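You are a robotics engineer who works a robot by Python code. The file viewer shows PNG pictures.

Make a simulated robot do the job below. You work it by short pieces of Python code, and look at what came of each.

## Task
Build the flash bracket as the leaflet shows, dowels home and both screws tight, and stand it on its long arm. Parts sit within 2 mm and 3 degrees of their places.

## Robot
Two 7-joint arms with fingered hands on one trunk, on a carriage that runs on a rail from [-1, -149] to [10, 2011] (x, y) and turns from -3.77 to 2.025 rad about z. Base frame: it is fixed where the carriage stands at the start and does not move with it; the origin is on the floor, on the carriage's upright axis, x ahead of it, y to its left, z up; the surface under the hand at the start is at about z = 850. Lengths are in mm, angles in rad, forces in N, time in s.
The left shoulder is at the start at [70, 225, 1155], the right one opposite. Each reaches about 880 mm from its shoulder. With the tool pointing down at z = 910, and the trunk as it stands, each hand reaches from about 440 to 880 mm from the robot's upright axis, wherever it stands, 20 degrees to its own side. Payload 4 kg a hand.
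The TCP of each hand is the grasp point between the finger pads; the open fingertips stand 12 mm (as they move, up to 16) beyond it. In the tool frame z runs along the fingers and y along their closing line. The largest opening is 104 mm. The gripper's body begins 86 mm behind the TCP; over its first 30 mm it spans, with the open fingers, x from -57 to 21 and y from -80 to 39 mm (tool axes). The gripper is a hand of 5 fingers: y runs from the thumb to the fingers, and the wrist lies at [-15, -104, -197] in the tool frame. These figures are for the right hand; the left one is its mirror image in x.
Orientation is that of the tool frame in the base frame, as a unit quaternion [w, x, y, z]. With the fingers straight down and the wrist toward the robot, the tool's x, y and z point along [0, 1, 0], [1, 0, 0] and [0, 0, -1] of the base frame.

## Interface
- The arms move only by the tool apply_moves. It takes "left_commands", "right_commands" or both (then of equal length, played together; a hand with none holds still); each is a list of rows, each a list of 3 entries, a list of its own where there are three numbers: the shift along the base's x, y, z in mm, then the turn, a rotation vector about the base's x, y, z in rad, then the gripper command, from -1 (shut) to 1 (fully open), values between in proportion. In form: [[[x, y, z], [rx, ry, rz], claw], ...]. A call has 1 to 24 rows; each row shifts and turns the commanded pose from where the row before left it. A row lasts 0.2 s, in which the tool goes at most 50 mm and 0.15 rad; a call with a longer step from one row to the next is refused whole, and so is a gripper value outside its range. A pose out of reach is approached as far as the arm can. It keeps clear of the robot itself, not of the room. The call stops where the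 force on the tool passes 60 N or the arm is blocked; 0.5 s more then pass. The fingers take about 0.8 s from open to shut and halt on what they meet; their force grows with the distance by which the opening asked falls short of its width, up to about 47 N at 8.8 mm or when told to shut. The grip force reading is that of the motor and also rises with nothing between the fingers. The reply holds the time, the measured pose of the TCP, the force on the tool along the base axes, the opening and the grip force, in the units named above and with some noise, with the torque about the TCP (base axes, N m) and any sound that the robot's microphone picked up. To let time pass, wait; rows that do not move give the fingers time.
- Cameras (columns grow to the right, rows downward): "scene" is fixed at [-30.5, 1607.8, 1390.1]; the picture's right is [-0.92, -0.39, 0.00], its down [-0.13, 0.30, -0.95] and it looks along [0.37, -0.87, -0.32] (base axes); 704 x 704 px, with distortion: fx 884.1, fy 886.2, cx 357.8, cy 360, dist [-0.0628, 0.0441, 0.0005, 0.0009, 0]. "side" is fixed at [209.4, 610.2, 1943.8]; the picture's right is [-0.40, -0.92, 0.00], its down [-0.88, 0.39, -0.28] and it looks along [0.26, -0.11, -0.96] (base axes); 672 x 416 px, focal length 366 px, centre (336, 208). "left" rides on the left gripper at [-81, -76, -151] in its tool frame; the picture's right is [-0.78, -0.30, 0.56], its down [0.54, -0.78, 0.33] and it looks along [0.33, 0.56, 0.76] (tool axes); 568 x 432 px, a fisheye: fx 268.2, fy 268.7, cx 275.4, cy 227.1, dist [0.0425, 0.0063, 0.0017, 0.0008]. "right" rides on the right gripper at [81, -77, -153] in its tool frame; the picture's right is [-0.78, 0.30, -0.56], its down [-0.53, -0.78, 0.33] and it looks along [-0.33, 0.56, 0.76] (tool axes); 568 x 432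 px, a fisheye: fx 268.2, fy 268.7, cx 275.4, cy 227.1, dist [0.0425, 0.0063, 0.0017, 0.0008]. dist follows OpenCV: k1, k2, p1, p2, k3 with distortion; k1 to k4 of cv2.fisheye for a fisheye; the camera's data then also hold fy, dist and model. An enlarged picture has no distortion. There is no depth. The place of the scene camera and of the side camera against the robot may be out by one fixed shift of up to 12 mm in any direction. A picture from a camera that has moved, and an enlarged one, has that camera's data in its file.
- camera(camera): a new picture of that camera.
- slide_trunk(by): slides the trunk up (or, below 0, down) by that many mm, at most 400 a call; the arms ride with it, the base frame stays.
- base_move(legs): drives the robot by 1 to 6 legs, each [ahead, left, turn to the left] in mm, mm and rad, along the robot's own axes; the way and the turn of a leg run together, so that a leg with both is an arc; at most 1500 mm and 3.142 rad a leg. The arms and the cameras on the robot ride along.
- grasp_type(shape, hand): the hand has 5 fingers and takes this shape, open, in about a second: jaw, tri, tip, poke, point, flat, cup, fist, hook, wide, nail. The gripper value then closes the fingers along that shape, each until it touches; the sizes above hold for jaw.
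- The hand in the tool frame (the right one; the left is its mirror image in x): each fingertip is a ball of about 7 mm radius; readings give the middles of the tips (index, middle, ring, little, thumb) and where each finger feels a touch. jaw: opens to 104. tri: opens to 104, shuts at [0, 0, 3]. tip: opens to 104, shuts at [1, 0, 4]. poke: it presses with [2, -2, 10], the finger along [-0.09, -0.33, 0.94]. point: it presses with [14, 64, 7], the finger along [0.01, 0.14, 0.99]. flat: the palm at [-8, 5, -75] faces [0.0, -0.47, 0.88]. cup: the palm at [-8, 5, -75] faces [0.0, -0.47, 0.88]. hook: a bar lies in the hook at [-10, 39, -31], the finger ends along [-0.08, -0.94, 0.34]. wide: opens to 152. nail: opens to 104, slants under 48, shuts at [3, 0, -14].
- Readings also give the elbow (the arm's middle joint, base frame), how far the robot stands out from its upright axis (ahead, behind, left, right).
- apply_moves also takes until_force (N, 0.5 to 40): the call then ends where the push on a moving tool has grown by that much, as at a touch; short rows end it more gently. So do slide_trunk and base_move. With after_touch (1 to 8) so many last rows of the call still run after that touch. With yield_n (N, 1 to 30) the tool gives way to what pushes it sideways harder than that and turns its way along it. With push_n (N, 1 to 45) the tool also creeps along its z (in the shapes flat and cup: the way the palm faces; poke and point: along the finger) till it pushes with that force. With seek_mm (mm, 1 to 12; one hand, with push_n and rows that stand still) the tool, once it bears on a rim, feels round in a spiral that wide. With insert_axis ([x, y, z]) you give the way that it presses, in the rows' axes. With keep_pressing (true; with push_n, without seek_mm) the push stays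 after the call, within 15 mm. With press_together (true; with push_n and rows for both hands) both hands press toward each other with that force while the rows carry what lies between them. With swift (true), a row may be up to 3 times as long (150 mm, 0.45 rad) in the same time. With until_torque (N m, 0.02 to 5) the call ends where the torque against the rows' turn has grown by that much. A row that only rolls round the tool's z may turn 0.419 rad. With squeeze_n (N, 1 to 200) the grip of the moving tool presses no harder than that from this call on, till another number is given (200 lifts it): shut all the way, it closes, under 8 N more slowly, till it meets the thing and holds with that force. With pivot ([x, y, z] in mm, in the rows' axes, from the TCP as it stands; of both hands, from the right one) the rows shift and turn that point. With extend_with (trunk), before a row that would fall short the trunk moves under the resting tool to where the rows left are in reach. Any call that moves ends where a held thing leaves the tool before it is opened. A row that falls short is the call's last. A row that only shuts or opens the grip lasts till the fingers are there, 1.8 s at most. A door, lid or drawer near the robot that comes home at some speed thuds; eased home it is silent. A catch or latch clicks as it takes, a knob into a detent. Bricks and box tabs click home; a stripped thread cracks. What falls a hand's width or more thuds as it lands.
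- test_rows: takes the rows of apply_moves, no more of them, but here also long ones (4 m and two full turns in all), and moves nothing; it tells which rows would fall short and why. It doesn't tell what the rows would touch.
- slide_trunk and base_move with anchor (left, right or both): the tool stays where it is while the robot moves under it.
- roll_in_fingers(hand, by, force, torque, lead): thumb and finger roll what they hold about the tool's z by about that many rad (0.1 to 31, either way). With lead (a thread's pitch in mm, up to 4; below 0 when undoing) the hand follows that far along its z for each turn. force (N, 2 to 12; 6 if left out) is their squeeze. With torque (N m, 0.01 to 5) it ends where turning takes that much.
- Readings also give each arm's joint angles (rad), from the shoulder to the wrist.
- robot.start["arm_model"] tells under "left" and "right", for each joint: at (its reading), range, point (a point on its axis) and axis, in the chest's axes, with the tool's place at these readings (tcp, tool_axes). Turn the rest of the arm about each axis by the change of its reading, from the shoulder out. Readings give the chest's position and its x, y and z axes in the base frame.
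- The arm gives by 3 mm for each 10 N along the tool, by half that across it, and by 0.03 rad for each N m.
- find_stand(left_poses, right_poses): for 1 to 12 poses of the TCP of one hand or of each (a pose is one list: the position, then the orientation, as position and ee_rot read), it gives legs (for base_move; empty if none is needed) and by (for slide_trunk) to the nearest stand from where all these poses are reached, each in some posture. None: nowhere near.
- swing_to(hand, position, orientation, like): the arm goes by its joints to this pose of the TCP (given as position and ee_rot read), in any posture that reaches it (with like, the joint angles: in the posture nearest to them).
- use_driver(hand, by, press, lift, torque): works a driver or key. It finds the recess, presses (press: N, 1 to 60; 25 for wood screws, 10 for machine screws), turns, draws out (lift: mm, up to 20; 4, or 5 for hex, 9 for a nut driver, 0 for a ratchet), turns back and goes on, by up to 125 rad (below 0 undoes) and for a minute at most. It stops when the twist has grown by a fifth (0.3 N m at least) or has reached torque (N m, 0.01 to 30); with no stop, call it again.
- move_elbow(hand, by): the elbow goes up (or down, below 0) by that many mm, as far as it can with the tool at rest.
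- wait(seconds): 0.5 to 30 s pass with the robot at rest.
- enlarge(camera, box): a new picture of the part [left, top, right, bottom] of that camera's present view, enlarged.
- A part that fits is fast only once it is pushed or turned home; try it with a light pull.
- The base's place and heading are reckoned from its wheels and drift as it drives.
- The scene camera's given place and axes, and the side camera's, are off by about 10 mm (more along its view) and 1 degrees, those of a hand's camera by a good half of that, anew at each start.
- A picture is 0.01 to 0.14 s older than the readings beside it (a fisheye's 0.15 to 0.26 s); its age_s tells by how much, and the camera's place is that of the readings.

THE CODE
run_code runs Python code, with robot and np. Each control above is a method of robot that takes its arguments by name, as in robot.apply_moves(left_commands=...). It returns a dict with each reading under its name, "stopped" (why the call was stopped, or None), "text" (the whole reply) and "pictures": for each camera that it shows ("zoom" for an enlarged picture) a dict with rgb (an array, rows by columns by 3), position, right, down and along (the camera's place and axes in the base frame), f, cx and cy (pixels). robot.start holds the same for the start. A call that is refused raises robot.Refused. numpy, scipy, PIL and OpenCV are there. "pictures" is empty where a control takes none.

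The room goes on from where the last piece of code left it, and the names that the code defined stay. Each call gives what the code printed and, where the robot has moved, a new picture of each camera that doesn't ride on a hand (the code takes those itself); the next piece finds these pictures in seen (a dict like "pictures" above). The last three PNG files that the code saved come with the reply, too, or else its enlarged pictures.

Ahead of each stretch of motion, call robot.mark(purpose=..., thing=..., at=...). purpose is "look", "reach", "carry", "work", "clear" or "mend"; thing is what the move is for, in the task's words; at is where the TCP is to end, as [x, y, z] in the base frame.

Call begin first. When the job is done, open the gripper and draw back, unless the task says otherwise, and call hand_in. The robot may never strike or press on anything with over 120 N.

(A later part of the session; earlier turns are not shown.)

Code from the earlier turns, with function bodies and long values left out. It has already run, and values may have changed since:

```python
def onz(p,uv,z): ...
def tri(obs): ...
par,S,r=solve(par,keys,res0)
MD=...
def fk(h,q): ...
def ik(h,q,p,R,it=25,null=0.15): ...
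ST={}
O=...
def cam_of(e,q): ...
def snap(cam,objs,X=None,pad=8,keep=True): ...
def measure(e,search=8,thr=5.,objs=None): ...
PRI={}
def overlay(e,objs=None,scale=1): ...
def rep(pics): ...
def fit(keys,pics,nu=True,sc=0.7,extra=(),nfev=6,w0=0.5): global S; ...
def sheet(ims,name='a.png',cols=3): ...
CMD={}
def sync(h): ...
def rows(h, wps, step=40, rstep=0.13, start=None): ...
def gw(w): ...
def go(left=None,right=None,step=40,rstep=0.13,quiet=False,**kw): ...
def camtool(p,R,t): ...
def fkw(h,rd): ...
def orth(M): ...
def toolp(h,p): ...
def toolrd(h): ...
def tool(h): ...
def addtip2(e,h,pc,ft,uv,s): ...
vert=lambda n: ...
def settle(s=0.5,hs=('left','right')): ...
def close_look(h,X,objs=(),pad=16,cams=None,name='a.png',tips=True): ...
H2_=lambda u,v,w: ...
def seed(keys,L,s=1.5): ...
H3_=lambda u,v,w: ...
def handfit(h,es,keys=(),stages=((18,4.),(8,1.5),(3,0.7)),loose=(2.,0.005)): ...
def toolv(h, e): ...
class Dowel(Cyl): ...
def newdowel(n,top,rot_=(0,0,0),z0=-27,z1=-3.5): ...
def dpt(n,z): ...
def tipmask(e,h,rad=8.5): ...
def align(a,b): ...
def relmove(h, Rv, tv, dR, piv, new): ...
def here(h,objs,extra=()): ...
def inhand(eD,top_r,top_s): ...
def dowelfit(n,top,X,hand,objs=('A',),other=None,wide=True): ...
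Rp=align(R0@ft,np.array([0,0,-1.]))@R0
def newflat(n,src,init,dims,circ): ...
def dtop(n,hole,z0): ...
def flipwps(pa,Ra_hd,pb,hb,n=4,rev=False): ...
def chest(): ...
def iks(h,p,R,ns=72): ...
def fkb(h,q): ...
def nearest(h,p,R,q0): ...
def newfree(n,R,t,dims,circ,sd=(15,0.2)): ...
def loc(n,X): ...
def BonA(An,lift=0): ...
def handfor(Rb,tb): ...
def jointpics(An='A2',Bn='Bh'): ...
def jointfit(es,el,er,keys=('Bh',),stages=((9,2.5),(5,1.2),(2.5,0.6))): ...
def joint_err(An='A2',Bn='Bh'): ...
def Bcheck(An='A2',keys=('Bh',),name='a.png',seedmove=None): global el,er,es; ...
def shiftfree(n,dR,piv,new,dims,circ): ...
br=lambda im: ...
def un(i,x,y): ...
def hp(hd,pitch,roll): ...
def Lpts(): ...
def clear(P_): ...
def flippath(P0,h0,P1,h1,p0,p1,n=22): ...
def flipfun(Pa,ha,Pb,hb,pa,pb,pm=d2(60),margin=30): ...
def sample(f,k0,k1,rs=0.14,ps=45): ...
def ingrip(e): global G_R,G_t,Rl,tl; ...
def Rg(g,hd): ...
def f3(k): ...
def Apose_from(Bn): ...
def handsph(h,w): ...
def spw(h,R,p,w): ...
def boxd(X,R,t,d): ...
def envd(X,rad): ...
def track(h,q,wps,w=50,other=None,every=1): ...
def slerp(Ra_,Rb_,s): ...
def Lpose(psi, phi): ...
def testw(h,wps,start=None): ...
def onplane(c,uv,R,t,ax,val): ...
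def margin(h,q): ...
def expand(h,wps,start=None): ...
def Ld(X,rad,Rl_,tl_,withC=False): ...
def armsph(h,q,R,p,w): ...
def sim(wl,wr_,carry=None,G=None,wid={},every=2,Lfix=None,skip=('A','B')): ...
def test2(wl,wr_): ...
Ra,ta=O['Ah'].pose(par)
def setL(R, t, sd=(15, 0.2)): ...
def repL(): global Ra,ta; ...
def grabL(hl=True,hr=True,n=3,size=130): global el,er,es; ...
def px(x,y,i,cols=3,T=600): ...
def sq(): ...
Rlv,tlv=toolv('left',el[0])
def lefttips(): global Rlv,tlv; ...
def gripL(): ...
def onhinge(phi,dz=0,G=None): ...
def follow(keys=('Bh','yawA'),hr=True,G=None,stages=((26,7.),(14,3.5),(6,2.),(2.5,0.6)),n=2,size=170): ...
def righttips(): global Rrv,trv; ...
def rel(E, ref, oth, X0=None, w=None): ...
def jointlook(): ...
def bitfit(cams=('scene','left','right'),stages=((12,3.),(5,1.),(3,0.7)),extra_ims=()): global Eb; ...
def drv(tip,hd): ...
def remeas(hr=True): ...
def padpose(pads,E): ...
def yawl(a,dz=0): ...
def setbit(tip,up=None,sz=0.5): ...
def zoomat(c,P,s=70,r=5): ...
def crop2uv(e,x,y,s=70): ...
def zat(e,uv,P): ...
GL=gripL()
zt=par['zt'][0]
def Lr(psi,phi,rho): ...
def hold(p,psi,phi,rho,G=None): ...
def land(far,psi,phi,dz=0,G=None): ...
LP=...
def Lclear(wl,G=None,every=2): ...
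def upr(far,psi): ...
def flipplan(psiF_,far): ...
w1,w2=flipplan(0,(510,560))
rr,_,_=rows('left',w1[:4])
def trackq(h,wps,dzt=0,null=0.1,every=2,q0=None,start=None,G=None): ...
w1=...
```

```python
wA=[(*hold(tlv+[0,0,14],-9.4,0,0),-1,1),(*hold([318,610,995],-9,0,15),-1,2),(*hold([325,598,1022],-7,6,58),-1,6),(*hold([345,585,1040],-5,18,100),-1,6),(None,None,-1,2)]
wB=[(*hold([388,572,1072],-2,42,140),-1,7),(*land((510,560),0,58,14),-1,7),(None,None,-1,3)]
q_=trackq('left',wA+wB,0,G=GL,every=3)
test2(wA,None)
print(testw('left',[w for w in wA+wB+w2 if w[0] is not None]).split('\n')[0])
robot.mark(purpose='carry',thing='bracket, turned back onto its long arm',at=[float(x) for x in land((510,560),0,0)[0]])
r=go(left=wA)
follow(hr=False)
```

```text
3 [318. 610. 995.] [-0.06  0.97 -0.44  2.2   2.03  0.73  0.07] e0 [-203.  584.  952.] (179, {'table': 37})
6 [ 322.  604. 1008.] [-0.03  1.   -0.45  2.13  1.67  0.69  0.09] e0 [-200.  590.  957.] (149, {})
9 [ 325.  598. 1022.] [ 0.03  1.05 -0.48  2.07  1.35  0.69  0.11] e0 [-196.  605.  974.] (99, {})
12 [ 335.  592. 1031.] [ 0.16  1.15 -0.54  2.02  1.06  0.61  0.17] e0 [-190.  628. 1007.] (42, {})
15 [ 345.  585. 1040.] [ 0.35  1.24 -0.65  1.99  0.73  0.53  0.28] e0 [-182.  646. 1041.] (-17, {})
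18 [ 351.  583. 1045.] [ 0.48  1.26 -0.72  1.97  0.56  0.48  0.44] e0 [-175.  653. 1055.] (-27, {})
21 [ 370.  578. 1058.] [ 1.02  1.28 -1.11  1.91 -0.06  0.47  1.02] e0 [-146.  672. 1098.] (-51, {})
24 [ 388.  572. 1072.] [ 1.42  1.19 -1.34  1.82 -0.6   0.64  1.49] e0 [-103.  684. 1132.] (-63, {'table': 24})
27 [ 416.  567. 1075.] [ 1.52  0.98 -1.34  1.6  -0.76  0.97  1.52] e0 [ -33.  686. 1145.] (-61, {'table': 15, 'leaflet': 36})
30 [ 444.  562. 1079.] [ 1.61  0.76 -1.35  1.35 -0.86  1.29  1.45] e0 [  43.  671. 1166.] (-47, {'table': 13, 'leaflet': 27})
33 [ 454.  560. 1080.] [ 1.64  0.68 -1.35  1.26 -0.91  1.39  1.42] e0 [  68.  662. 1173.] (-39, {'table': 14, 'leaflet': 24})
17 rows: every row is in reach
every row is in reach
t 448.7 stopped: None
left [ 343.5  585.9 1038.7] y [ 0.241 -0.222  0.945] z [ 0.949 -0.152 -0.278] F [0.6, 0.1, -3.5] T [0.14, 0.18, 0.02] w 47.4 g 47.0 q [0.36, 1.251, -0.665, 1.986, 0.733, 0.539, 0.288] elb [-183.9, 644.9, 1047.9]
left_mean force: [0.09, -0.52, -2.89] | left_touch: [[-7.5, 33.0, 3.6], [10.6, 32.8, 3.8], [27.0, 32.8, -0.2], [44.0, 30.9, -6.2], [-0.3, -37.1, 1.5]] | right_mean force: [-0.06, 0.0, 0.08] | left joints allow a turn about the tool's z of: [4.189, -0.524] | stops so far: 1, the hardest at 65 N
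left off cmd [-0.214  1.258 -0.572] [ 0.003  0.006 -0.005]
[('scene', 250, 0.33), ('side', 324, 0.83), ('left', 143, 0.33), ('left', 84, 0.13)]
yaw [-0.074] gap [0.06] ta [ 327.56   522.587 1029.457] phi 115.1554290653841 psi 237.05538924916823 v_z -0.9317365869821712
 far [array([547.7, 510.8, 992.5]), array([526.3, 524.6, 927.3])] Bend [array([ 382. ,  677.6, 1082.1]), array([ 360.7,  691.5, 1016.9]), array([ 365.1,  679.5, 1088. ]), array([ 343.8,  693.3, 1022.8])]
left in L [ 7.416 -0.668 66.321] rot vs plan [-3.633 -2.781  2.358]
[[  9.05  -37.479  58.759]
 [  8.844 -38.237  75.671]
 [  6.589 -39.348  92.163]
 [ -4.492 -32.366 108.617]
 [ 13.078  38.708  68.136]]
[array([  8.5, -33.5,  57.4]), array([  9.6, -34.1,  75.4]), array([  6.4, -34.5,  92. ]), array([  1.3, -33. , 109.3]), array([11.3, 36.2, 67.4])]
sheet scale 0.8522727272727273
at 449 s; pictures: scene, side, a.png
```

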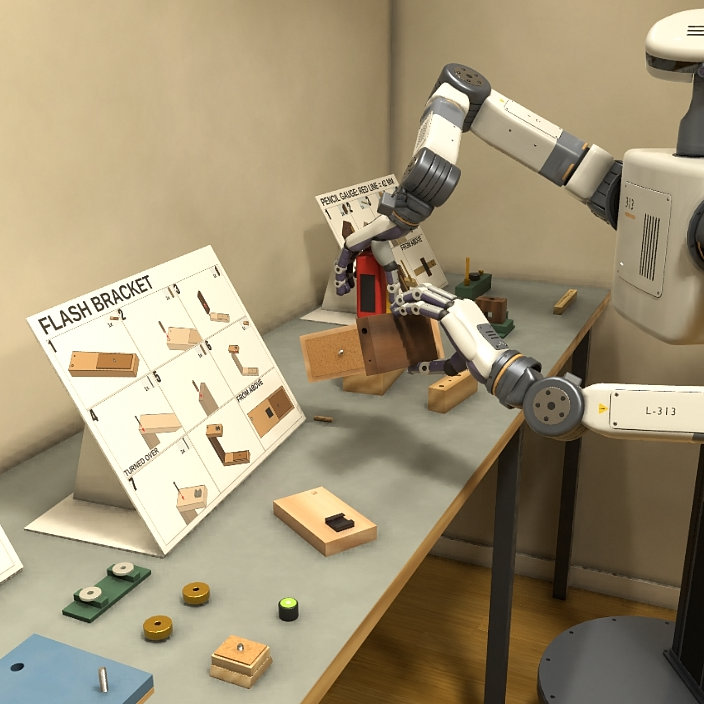

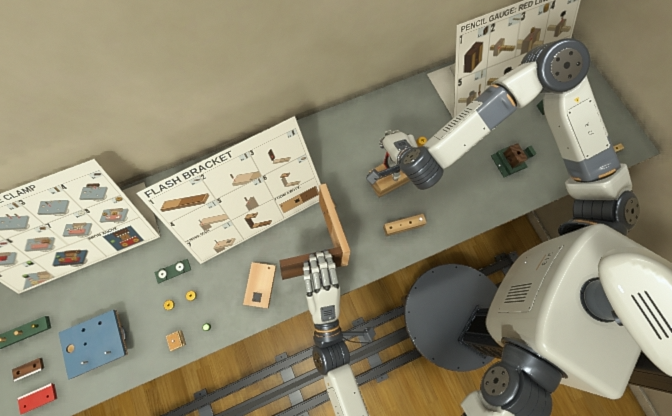

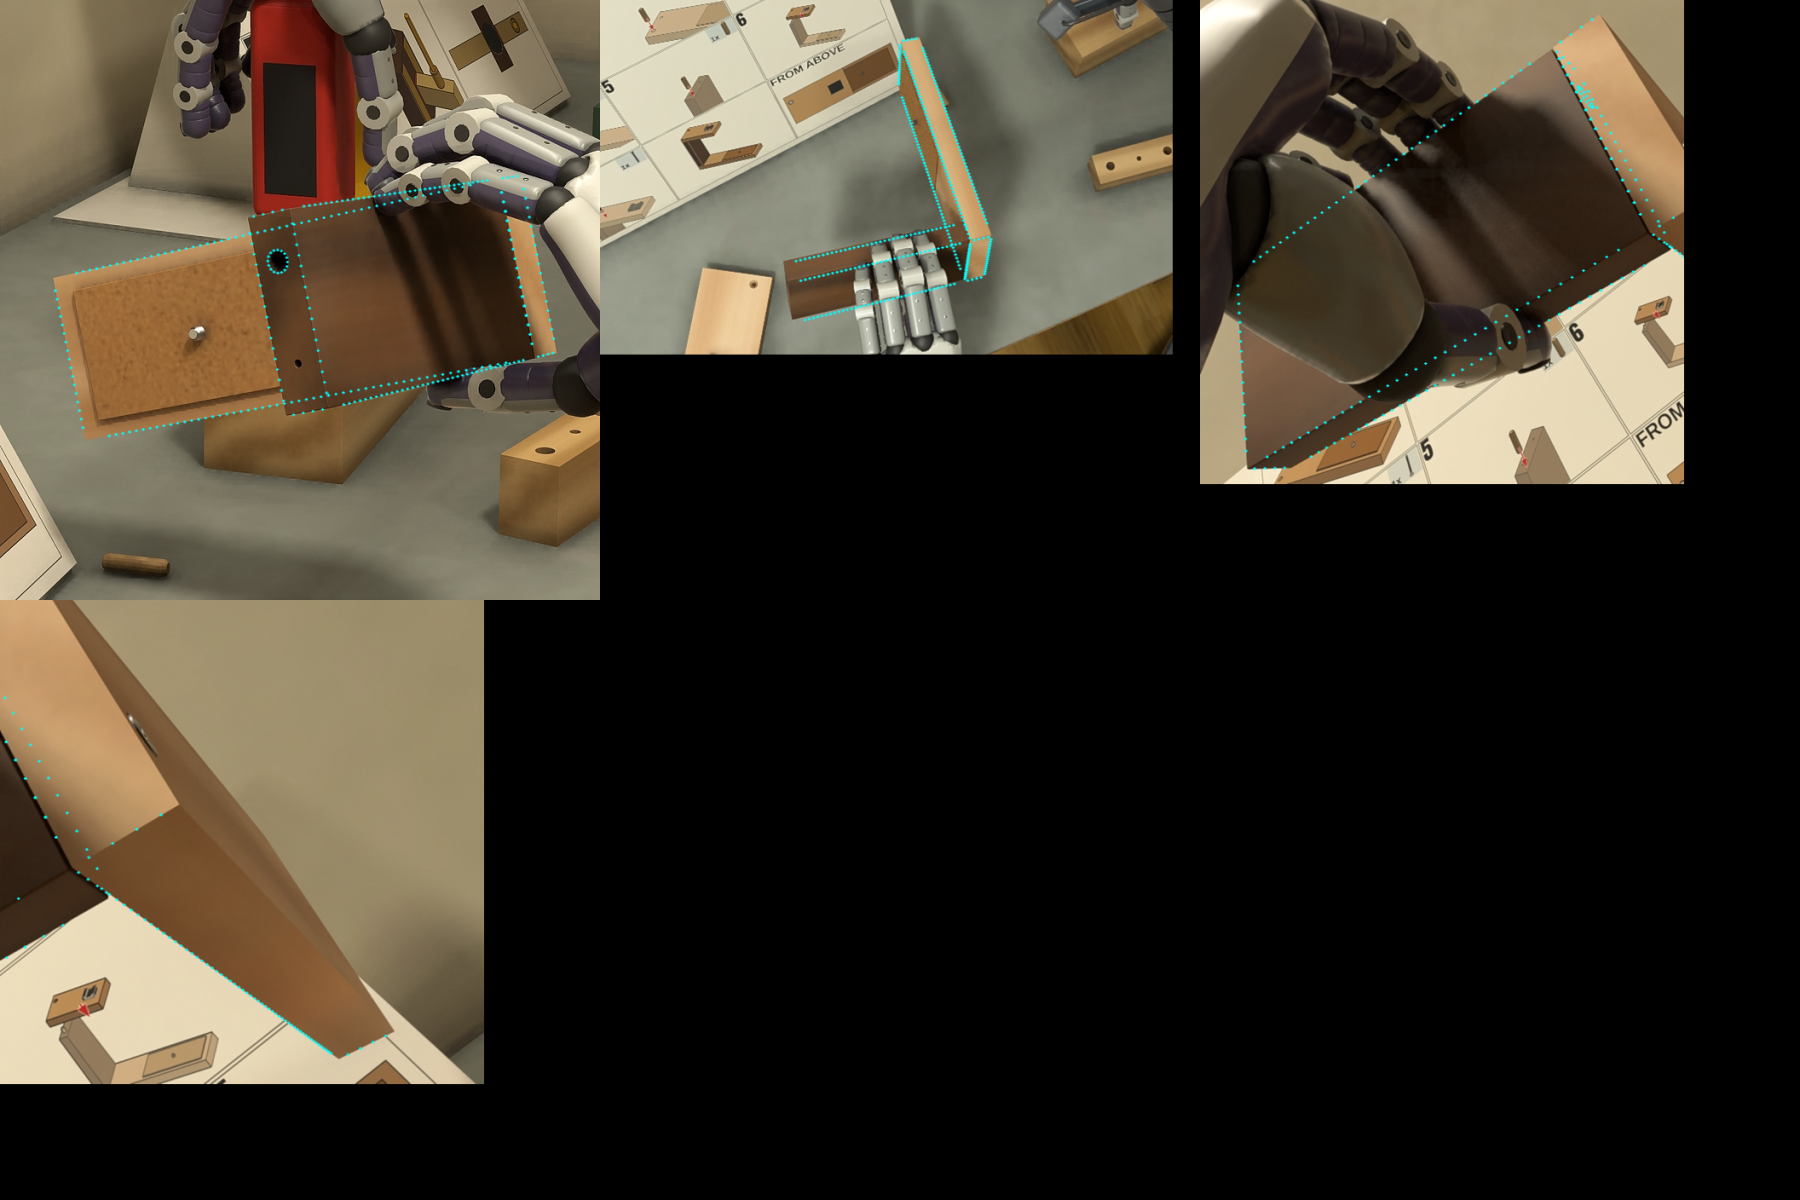

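```python
test2(wB,None)
r=go(left=wB)
follow(hr=False)
print('low corners',[np.round(ta+Ra@[220,v,0],1) for v in(-35,35)])
```

```text
17 rows: every row is in reach
t 453.3 stopped: None
left [ 452.1  559.9 1078. ] y [-0.052 -0.998  0.026] z [ 0.48  -0.048 -0.876] F [-0.7, -1.4, -3.3] T [0.01, -0.02, 0.0] w 47.4 g 46.1 q [1.714, 0.695, -1.491, 1.279, -0.813, 1.333, 1.37] elb [60.9, 663.8, 1194.7]
left_mean force: [-0.02, 0.09, -3.06] | left_touch: [[-7.0, 33.9, 3.7], [9.8, 33.0, 3.8], [27.3, 32.5, 0.5], -, [-2.1, -35.9, 1.4]] | right_mean force: [0.11, -0.18, -0.02] | left joints allow a turn about the tool's z of: [4.887, -1.222] | stops so far: 1, the hardest at 65 N
left off cmd [-0.775 -1.435 -2.2  ] [ 0.003 -0.002 -0.002]
[('scene', 388, 0.14), ('side', 134, 0.83), ('left', 144, 0.25), ('left', 79, 0.61)]
yaw [0.395] gap [0.06] ta [ 393.44   555.003 1047.127] phi 120.038682262561 psi 180.53602767447836 v_z 0.0004306269957600074
 far [array([519.5, 521.3, 865.7]), array([518.8, 591.3, 865.7])] Bend [array([ 548.2,  521.4, 1115.6]), array([ 547.6,  591.4, 1115.7]), array([ 539.2,  521.3, 1131.2]), array([ 538.5,  591.3, 1131.2])]
left in L [ 6.746 -0.118 67.524] rot vs plan [-2.75  -1.671  2.305]
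[[  8.38  -36.443  59.282]
 [  9.398 -38.148  75.803]
 [  5.992 -38.779  93.395]
 [ -5.038 -33.828 108.427]
 [ 11.516  39.872  66.424]]
[array([  8.6, -33.8,  59.1]), array([  9.2, -33.6,  75.9]), array([  6.4, -33.7,  93.5]), None, array([ 9.8, 35.7, 66.8])]
sheet scale 0.8522727272727273
low corners [array([503.9, 521.1, 856.7]), array([503.2, 591.1, 856.7])]
at 453 s; pictures: scene, side, a.png
```

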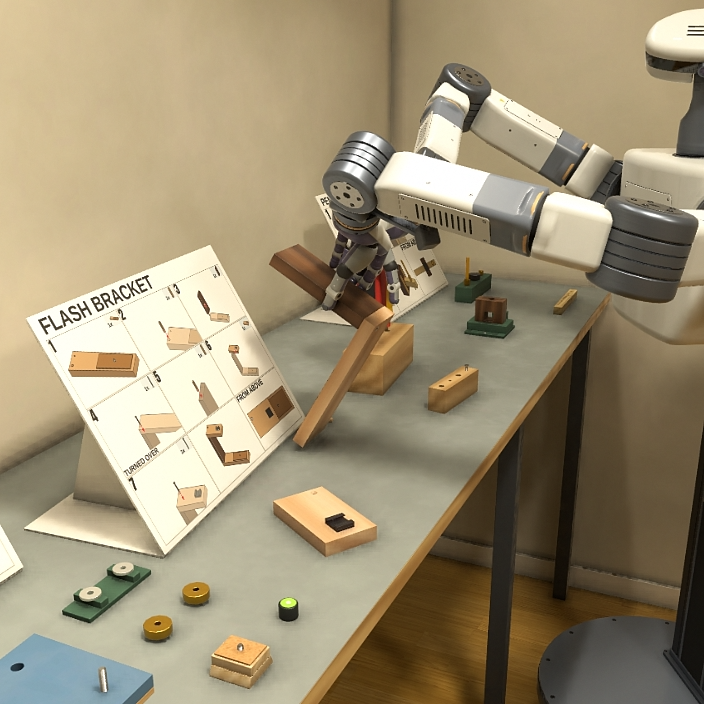

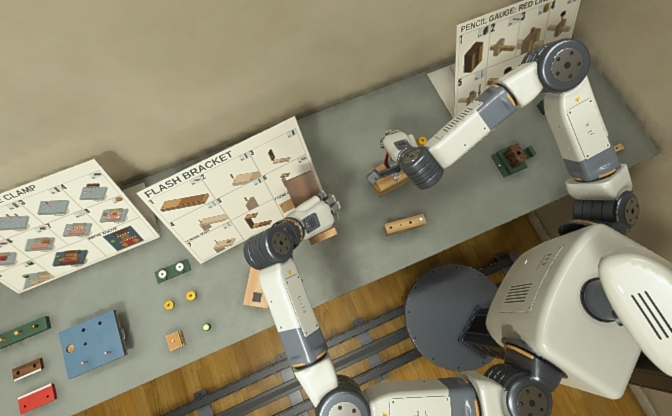

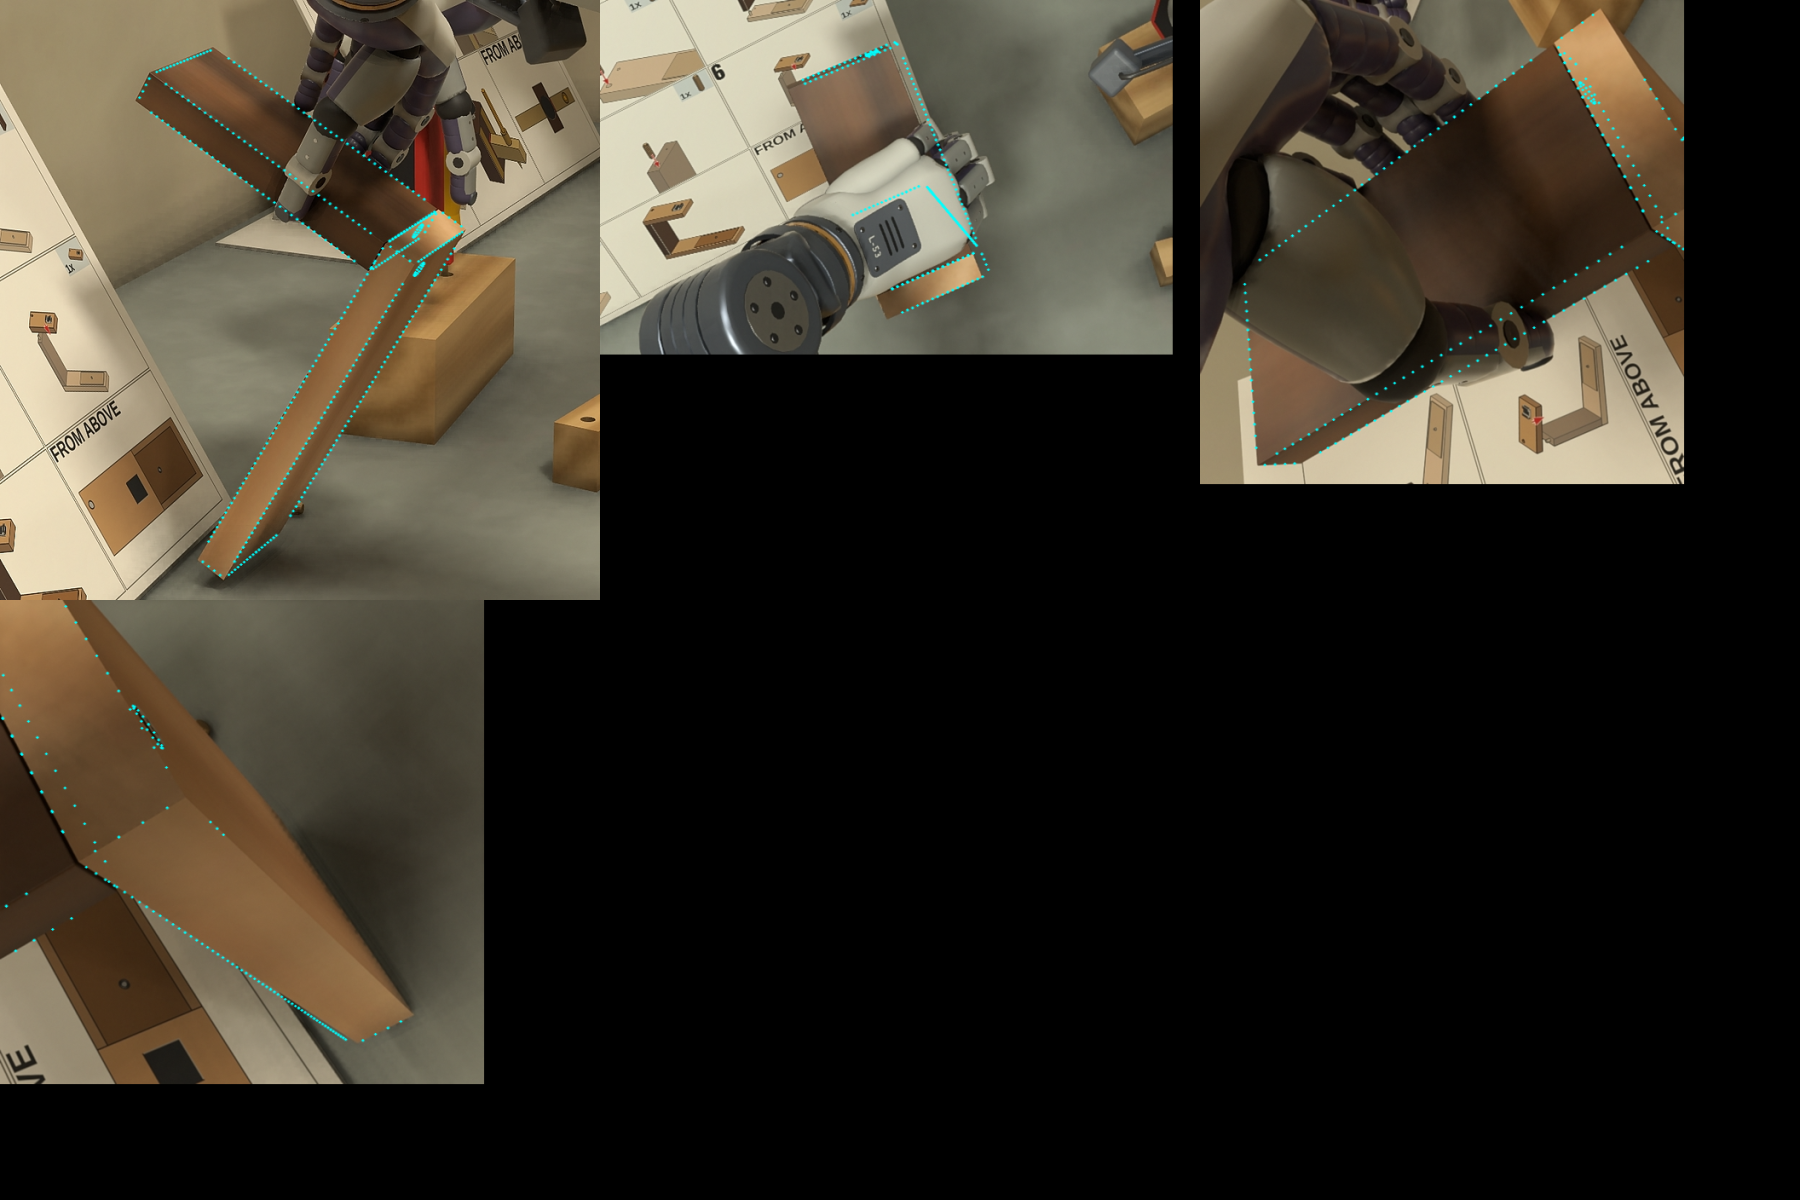

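```python
GL=gripL();CMD['left']=(Rlv,tlv)
farF=(508,558)
wC=[(*land(farF,0,58,3),-1,1)]+[(*land(farF,0,ph,0.8),-1,1) for ph in(55,50,45,40,35,30,25,20,15,11,7,4,2)]+[(None,None,-1,3)]
test2(wC,None);_=sim(wC,None,carry='left',G=GL,wid={'left':70,'right':84},every=4)
r=go(left=wC)
follow(hr=False)
print('low corners',[np.round(ta+Ra@[u,v,0],1) for u in(0,220) for v in(-35,35)])
```

```text
17 rows: every row is in reach
4 hands 87 Lmin z 1.0
    l [ 405.  558. 1050.] [ 1.58  0.98 -1.43  1.65 -0.83  1.06  1.22] e0 elb [ -29.  687. 1155.] L  {}
8 hands 156 Lmin z 1.0
    l [ 343.  558. 1003.] [ 1.25  1.29 -1.33  1.94 -0.64  0.74  0.67] e0 elb [-140.  677. 1119.] L  {}
12 hands 225 Lmin z 1.0
    l [305. 558. 944.] [ 0.81  1.39 -1.23  1.96 -0.1   0.68 -0.28] e0 elb [-184.  660. 1100.] L  {}
16 hands 244 Lmin z 1.0
    l [297. 558. 926.] [ 0.7   1.37 -1.21  1.92  0.03  0.73 -0.52] e0 elb [-185.  658. 1090.] L  {}
17 hands 244 Lmin z 1.0
    l [297. 558. 926.] [ 0.7   1.37 -1.21  1.92  0.03  0.73 -0.52] e0 elb [-185.  658. 1090.] L  {}
t 456.9 stopped: None
left [293.4 561.3 929.5] y [-0.048 -0.998 -0.04 ] z [ 0.997 -0.045 -0.062] F [-0.2, 0.2, -1.7] T [-0.02, 0.03, -0.07] w 47.4 g 46.9 q [0.723, 1.388, -1.232, 1.92, 0.049, 0.738, -0.538] elb [-187.6, 658.3, 1094.1]
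left_mean force: [0.06, -0.18, -2.29] | left_touch: [[-6.1, 34.0, 3.7], [10.2, 34.3, 3.7], [27.1, 33.3, -0.5], -, [0.3, -35.9, 2.4]] | right_mean force: [0.05, -0.11, -0.2] | left joints allow a turn about the tool's z of: [0.873, -3.665] | stops so far: 1, the hardest at 65 N
left off cmd [-2.204  1.621  4.268] [ 0.001 -0.003  0.004]
[('scene', 388, 0.2), ('side', 210, 0.51), ('left', 183, 0.28), ('left', 192, 0.34)]
yaw [-0.006] gap [0.06] ta [285.288 563.346 863.77 ] phi 176.5603635306343 psi 180.26567802941975 v_z 0.007713063820868042
 far [array([506.1, 529.3, 868.3]), array([505.8, 599.3, 868.8])] Bend [array([ 313.5,  527.2, 1030.1]), array([ 313.2,  597.2, 1030.7]), array([ 295.5,  527.1, 1031.2]), array([ 295.2,  597.1, 1031.7])]
left in L [ 6.949  0.085 66.482] rot vs plan [-2.859 -0.115  1.939]
[[  9.202 -36.69   60.43 ]
 [  9.285 -37.929  76.197]
 [  5.404 -38.39   92.595]
 [ -6.15  -31.996 107.234]
 [ 12.156  40.142  68.134]]
[array([  8.9, -33.8,  59.2]), array([  8.9, -34.7,  75.5]), array([  4.8, -34. ,  92.4]), None, array([11.1, 35.8, 68. ])]
sheet scale 0.8522727272727273
low corners [array([285.5, 528.3, 863.5]), array([285.1, 598.3, 864. ]), array([505.1, 529.5, 850.3]), array([504.7, 599.5, 850.8])]
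at 457 s; pictures: scene, side, a.png
```

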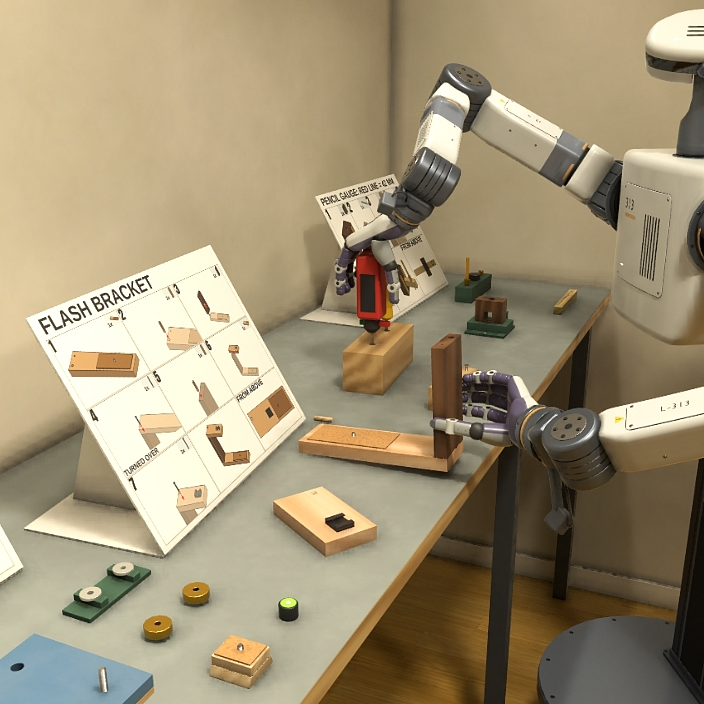

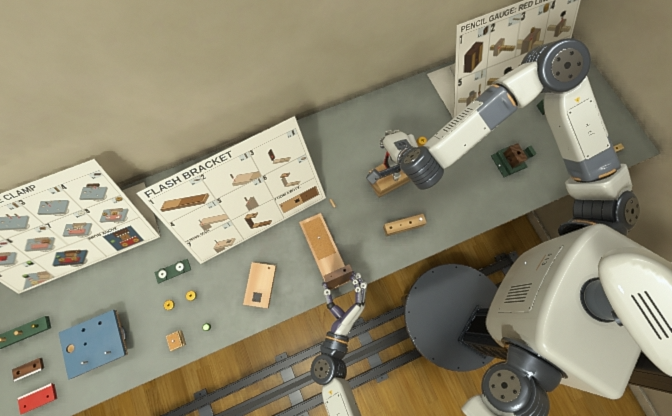

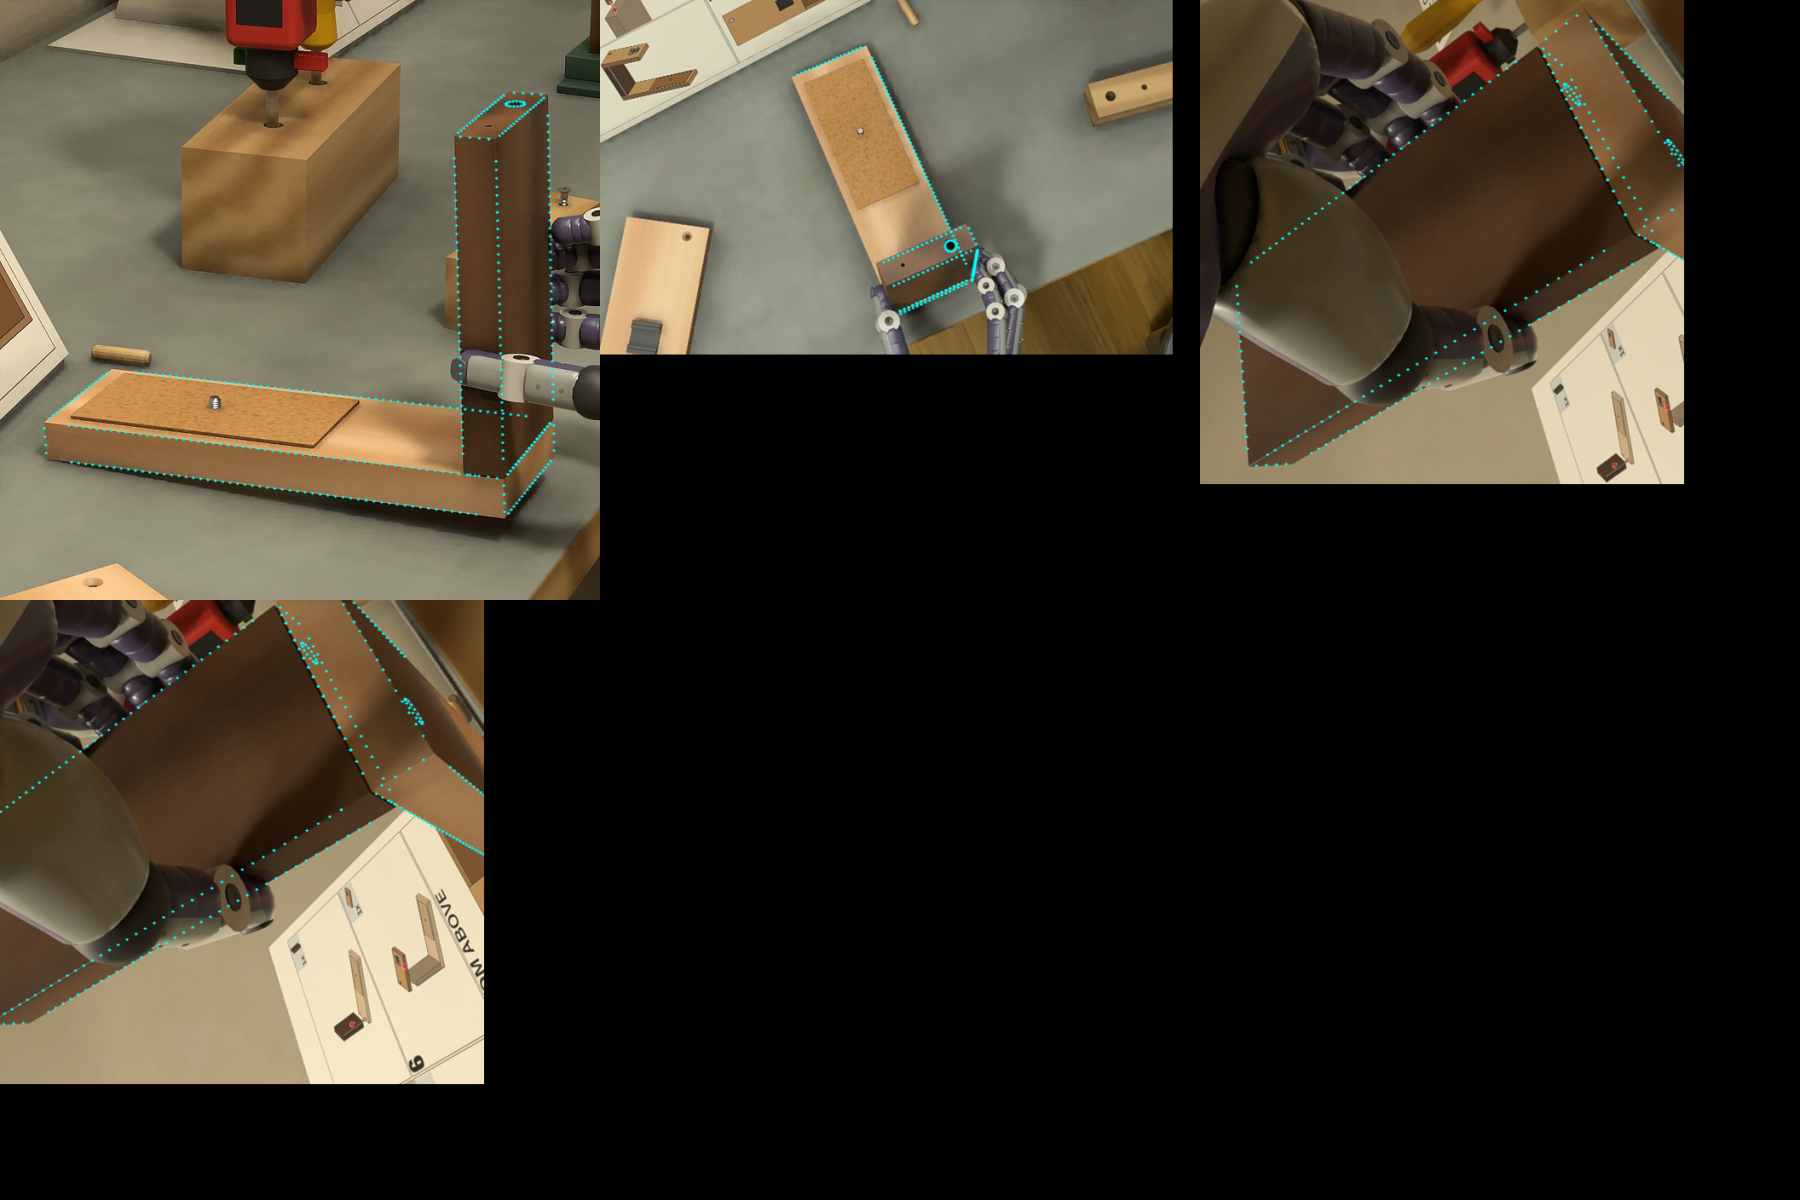

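```python
GL=gripL();CMD['left']=(Rlv,tlv)
wD=[(*land((512,563),0,1.5,0),-1,2),(*land((515,563),0,0,0),-1,2),(*land((515,563),0,0,-1.7),-1,1),(None,None,-1,3)]
r=go(left=wD)
follow(hr=False)
print('low corners',[np.round(ta+Ra@[u,v,0],1) for u in(0,220) for v in(-35,35)])
```

```text
t 458.6 stopped: None
left [299.2 562.2 915.4] y [-0.048 -0.998 -0.034] z [ 0.999 -0.048 -0.004] F [0.0, 1.8, 2.5] T [-0.13, 0.06, 0.0] w 47.2 g 46.9 q [0.674, 1.335, -1.222, 1.857, 0.099, 0.787, -0.651] elb [-176.8, 656.7, 1077.9]
left_mean force: [-0.34, 0.66, 1.12] | left_touch: [[-5.2, 33.6, 3.5], [10.8, 33.9, 2.9], [28.6, 32.8, -0.6], -, [1.1, -35.9, 2.6]] | right_mean force: [0.12, -0.03, -0.09] | left joints allow a turn about the tool's z of: [0.873, -3.84] | stops so far: 1, the hardest at 65 N
left off cmd [-1.331 -2.12   0.55 ] [-0.001  0.     0.002]
[('scene', 387, 0.2), ('side', 101, 0.25), ('left', 141, 0.21), ('left', 135, 0.23)]
yaw [0.007] gap [0.06] ta [294.477 564.496 850.716] phi 179.93901118093038 psi 180.30412124601258 v_z 0.0031200087960863688
 far [array([514.7, 530.6, 868.4]), array([514.3, 600.6, 868.6])] Bend [array([ 312.8,  529.1, 1018.6]), array([ 312.5,  599.1, 1018.8]), array([ 294.8,  529. , 1018.6]), array([ 294.5,  599. , 1018.8])]
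left in L [ 6.74   0.244 65.3  ] rot vs plan [-2.959 -0.279  1.546]
[[  8.912 -36.575  59.491]
 [  9.361 -37.45   76.272]
 [  5.081 -38.652  91.963]
 [ -6.288 -31.537 106.309]
 [ 11.784  39.612  66.746]]
[array([  8.5, -33.3,  59.2]), array([  7.9, -34. ,  75.2]), array([  4.6, -33.2,  93. ]), None, array([11.2, 35.9, 67.3])]
sheet scale 0.8522727272727273
low corners [array([294.7, 529.5, 850.6]), array([294.3, 599.5, 850.8]), array([514.7, 530.7, 850.4]), array([514.3, 600.7, 850.6])]
at 459 s; pictures: scene, side, a.png
```

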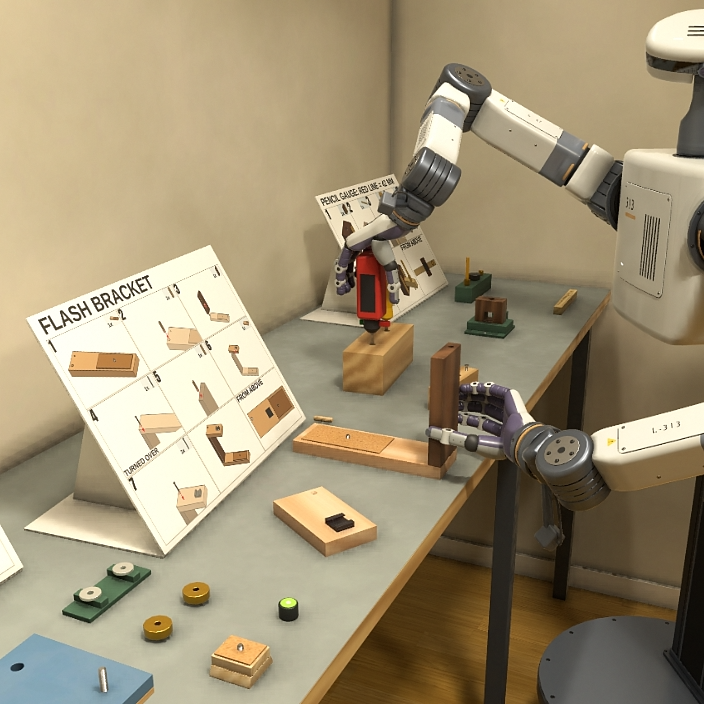

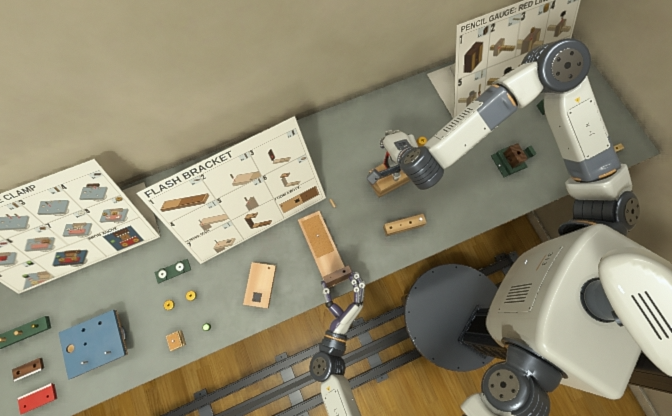

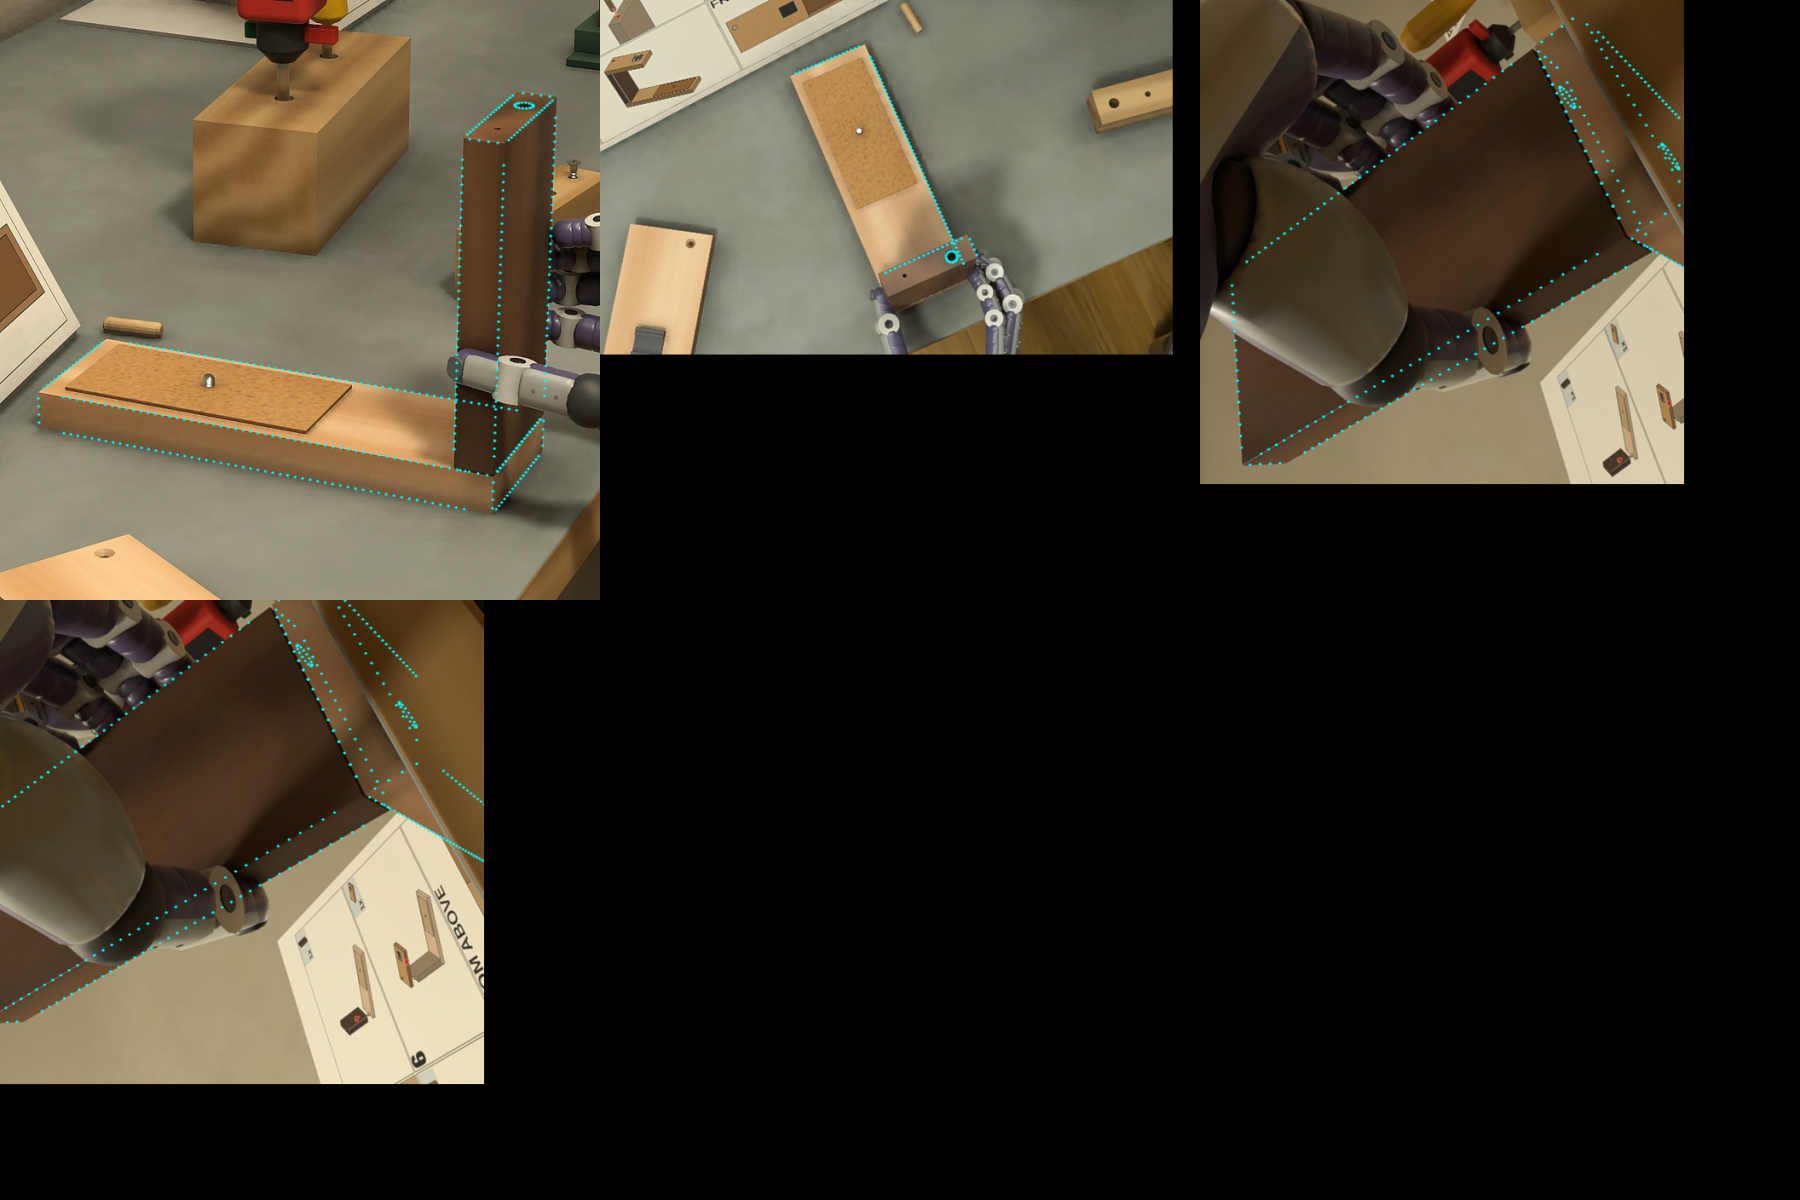

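```python
print([k for k in O],Rp)
Xd=np.array([[524+a,483+b,854+c] for a in(-20,20) for b in(-10,10) for c in(-4,4)])
ed=[snap(c,['Ah'],X=Xd,pad=6,keep=False) for c in('scene','side')]
sheet([e['p']['rgb'] for e in ed],'a.png',2)
```

```text
['A', 'B', 'C', 'H', 'K', 'D1', 'D2', 'S1', 'S2', 'H2', 'D1b', 'D2b', 'S1b', 'S2b', 'H3', 'D1c', 'D2c', 'S1c', 'S2c', 'd1', 'H4', 'D2d', 'A2', 'Bh', 'A3', 'Ah', 'bit', 'Kf'] [[-0.825  0.554  0.116]
 [ 0.559  0.764  0.322]
 [ 0.09   0.33  -0.94 ]]
at 459 s; pictures: a.png
```

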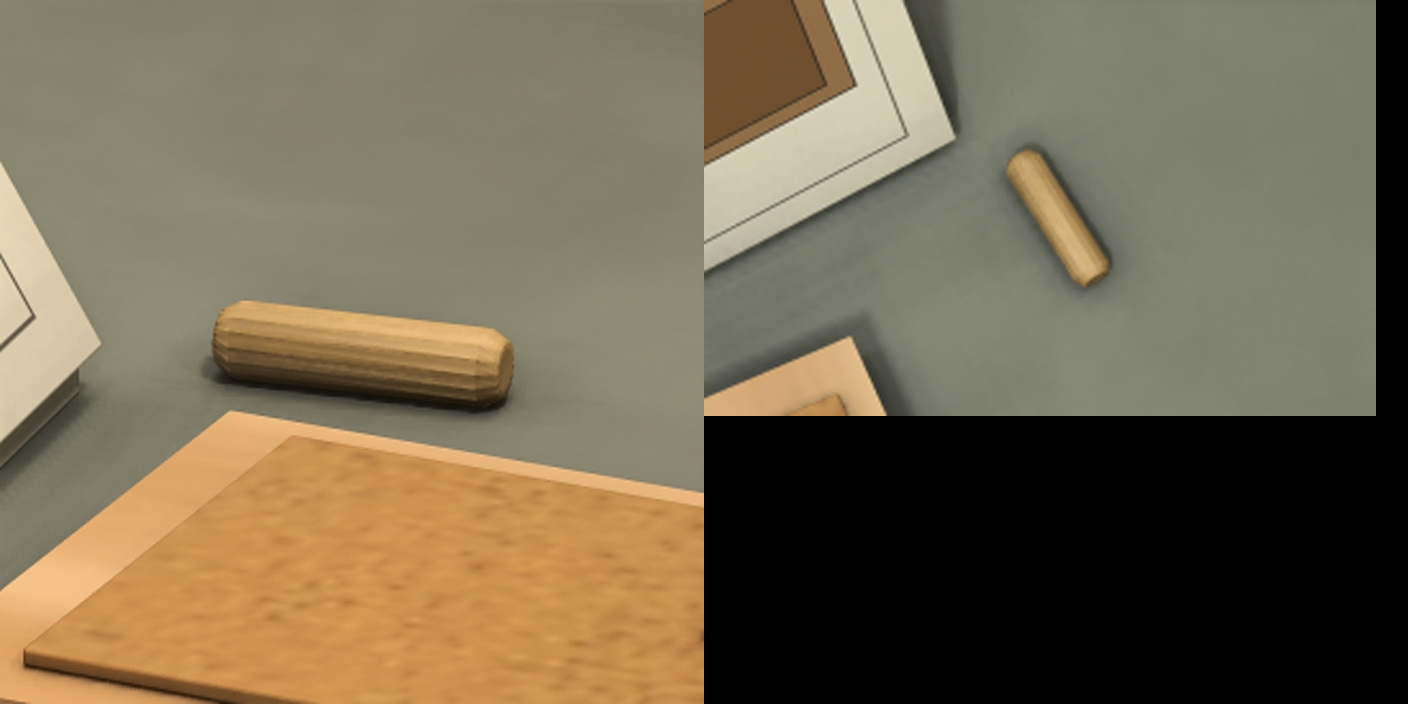

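```python
def dlpose(q):
    x,y,h=q['dl'];z=np.array([np.cos(h),np.sin(h),0]);xx=np.array([0,0,1.]);return np.c_[xx,np.cross(z,xx),z],np.array([x,y,zt+4])+15*z
c0,c1=cam_of(ed[0],par),cam_of(ed[1],par)
a_=onz(c1,np.array([[1022-704,153],[1097-704,279]]),zt+4);print(a_,np.linalg.norm(a_[0]-a_[1]))
par['dl']=np.r_[a_.mean(0)[:2],np.arctan2(*(a_[0]-a_[1])[[1,0]])];PRI['dl']=(par['dl'].copy(),np.array([5,5,.2]));O['dl']=Dowel(dlpose,3.95,-27,-3,20,[(0,2.6),(-30,2.6)])
for e in ed: e['objs']=['dl']
for s_,sc_ in((12,3.),(5,1.2),(3,0.7)):
    for e in ed: measure(e,s_)
    fit(['dl'],ed,nu=False,sc=sc_,nfev=4)
rep(ed);print(par['dl'],np.degrees(par['dl'][2]))
print('leaflet corner',tri([(c0,np.array([100,343.])),(c1,np.array([956-704,137.]))]))
sheet([overlay(e) for e in ed],'a.png',2)
```

```text
[[538.755 483.153 854.551]
 [508.594 479.972 854.551]] 30.3282045803886
[('scene', 55, 0.7), ('side', 59, 1.06)]
[524.266 482.369   0.139] 7.93890052080038
leaflet corner (array([547.149, 494.253, 856.041]), [0.4221108839136222, 0.42211088391376017])
at 459 s; pictures: a.png
```

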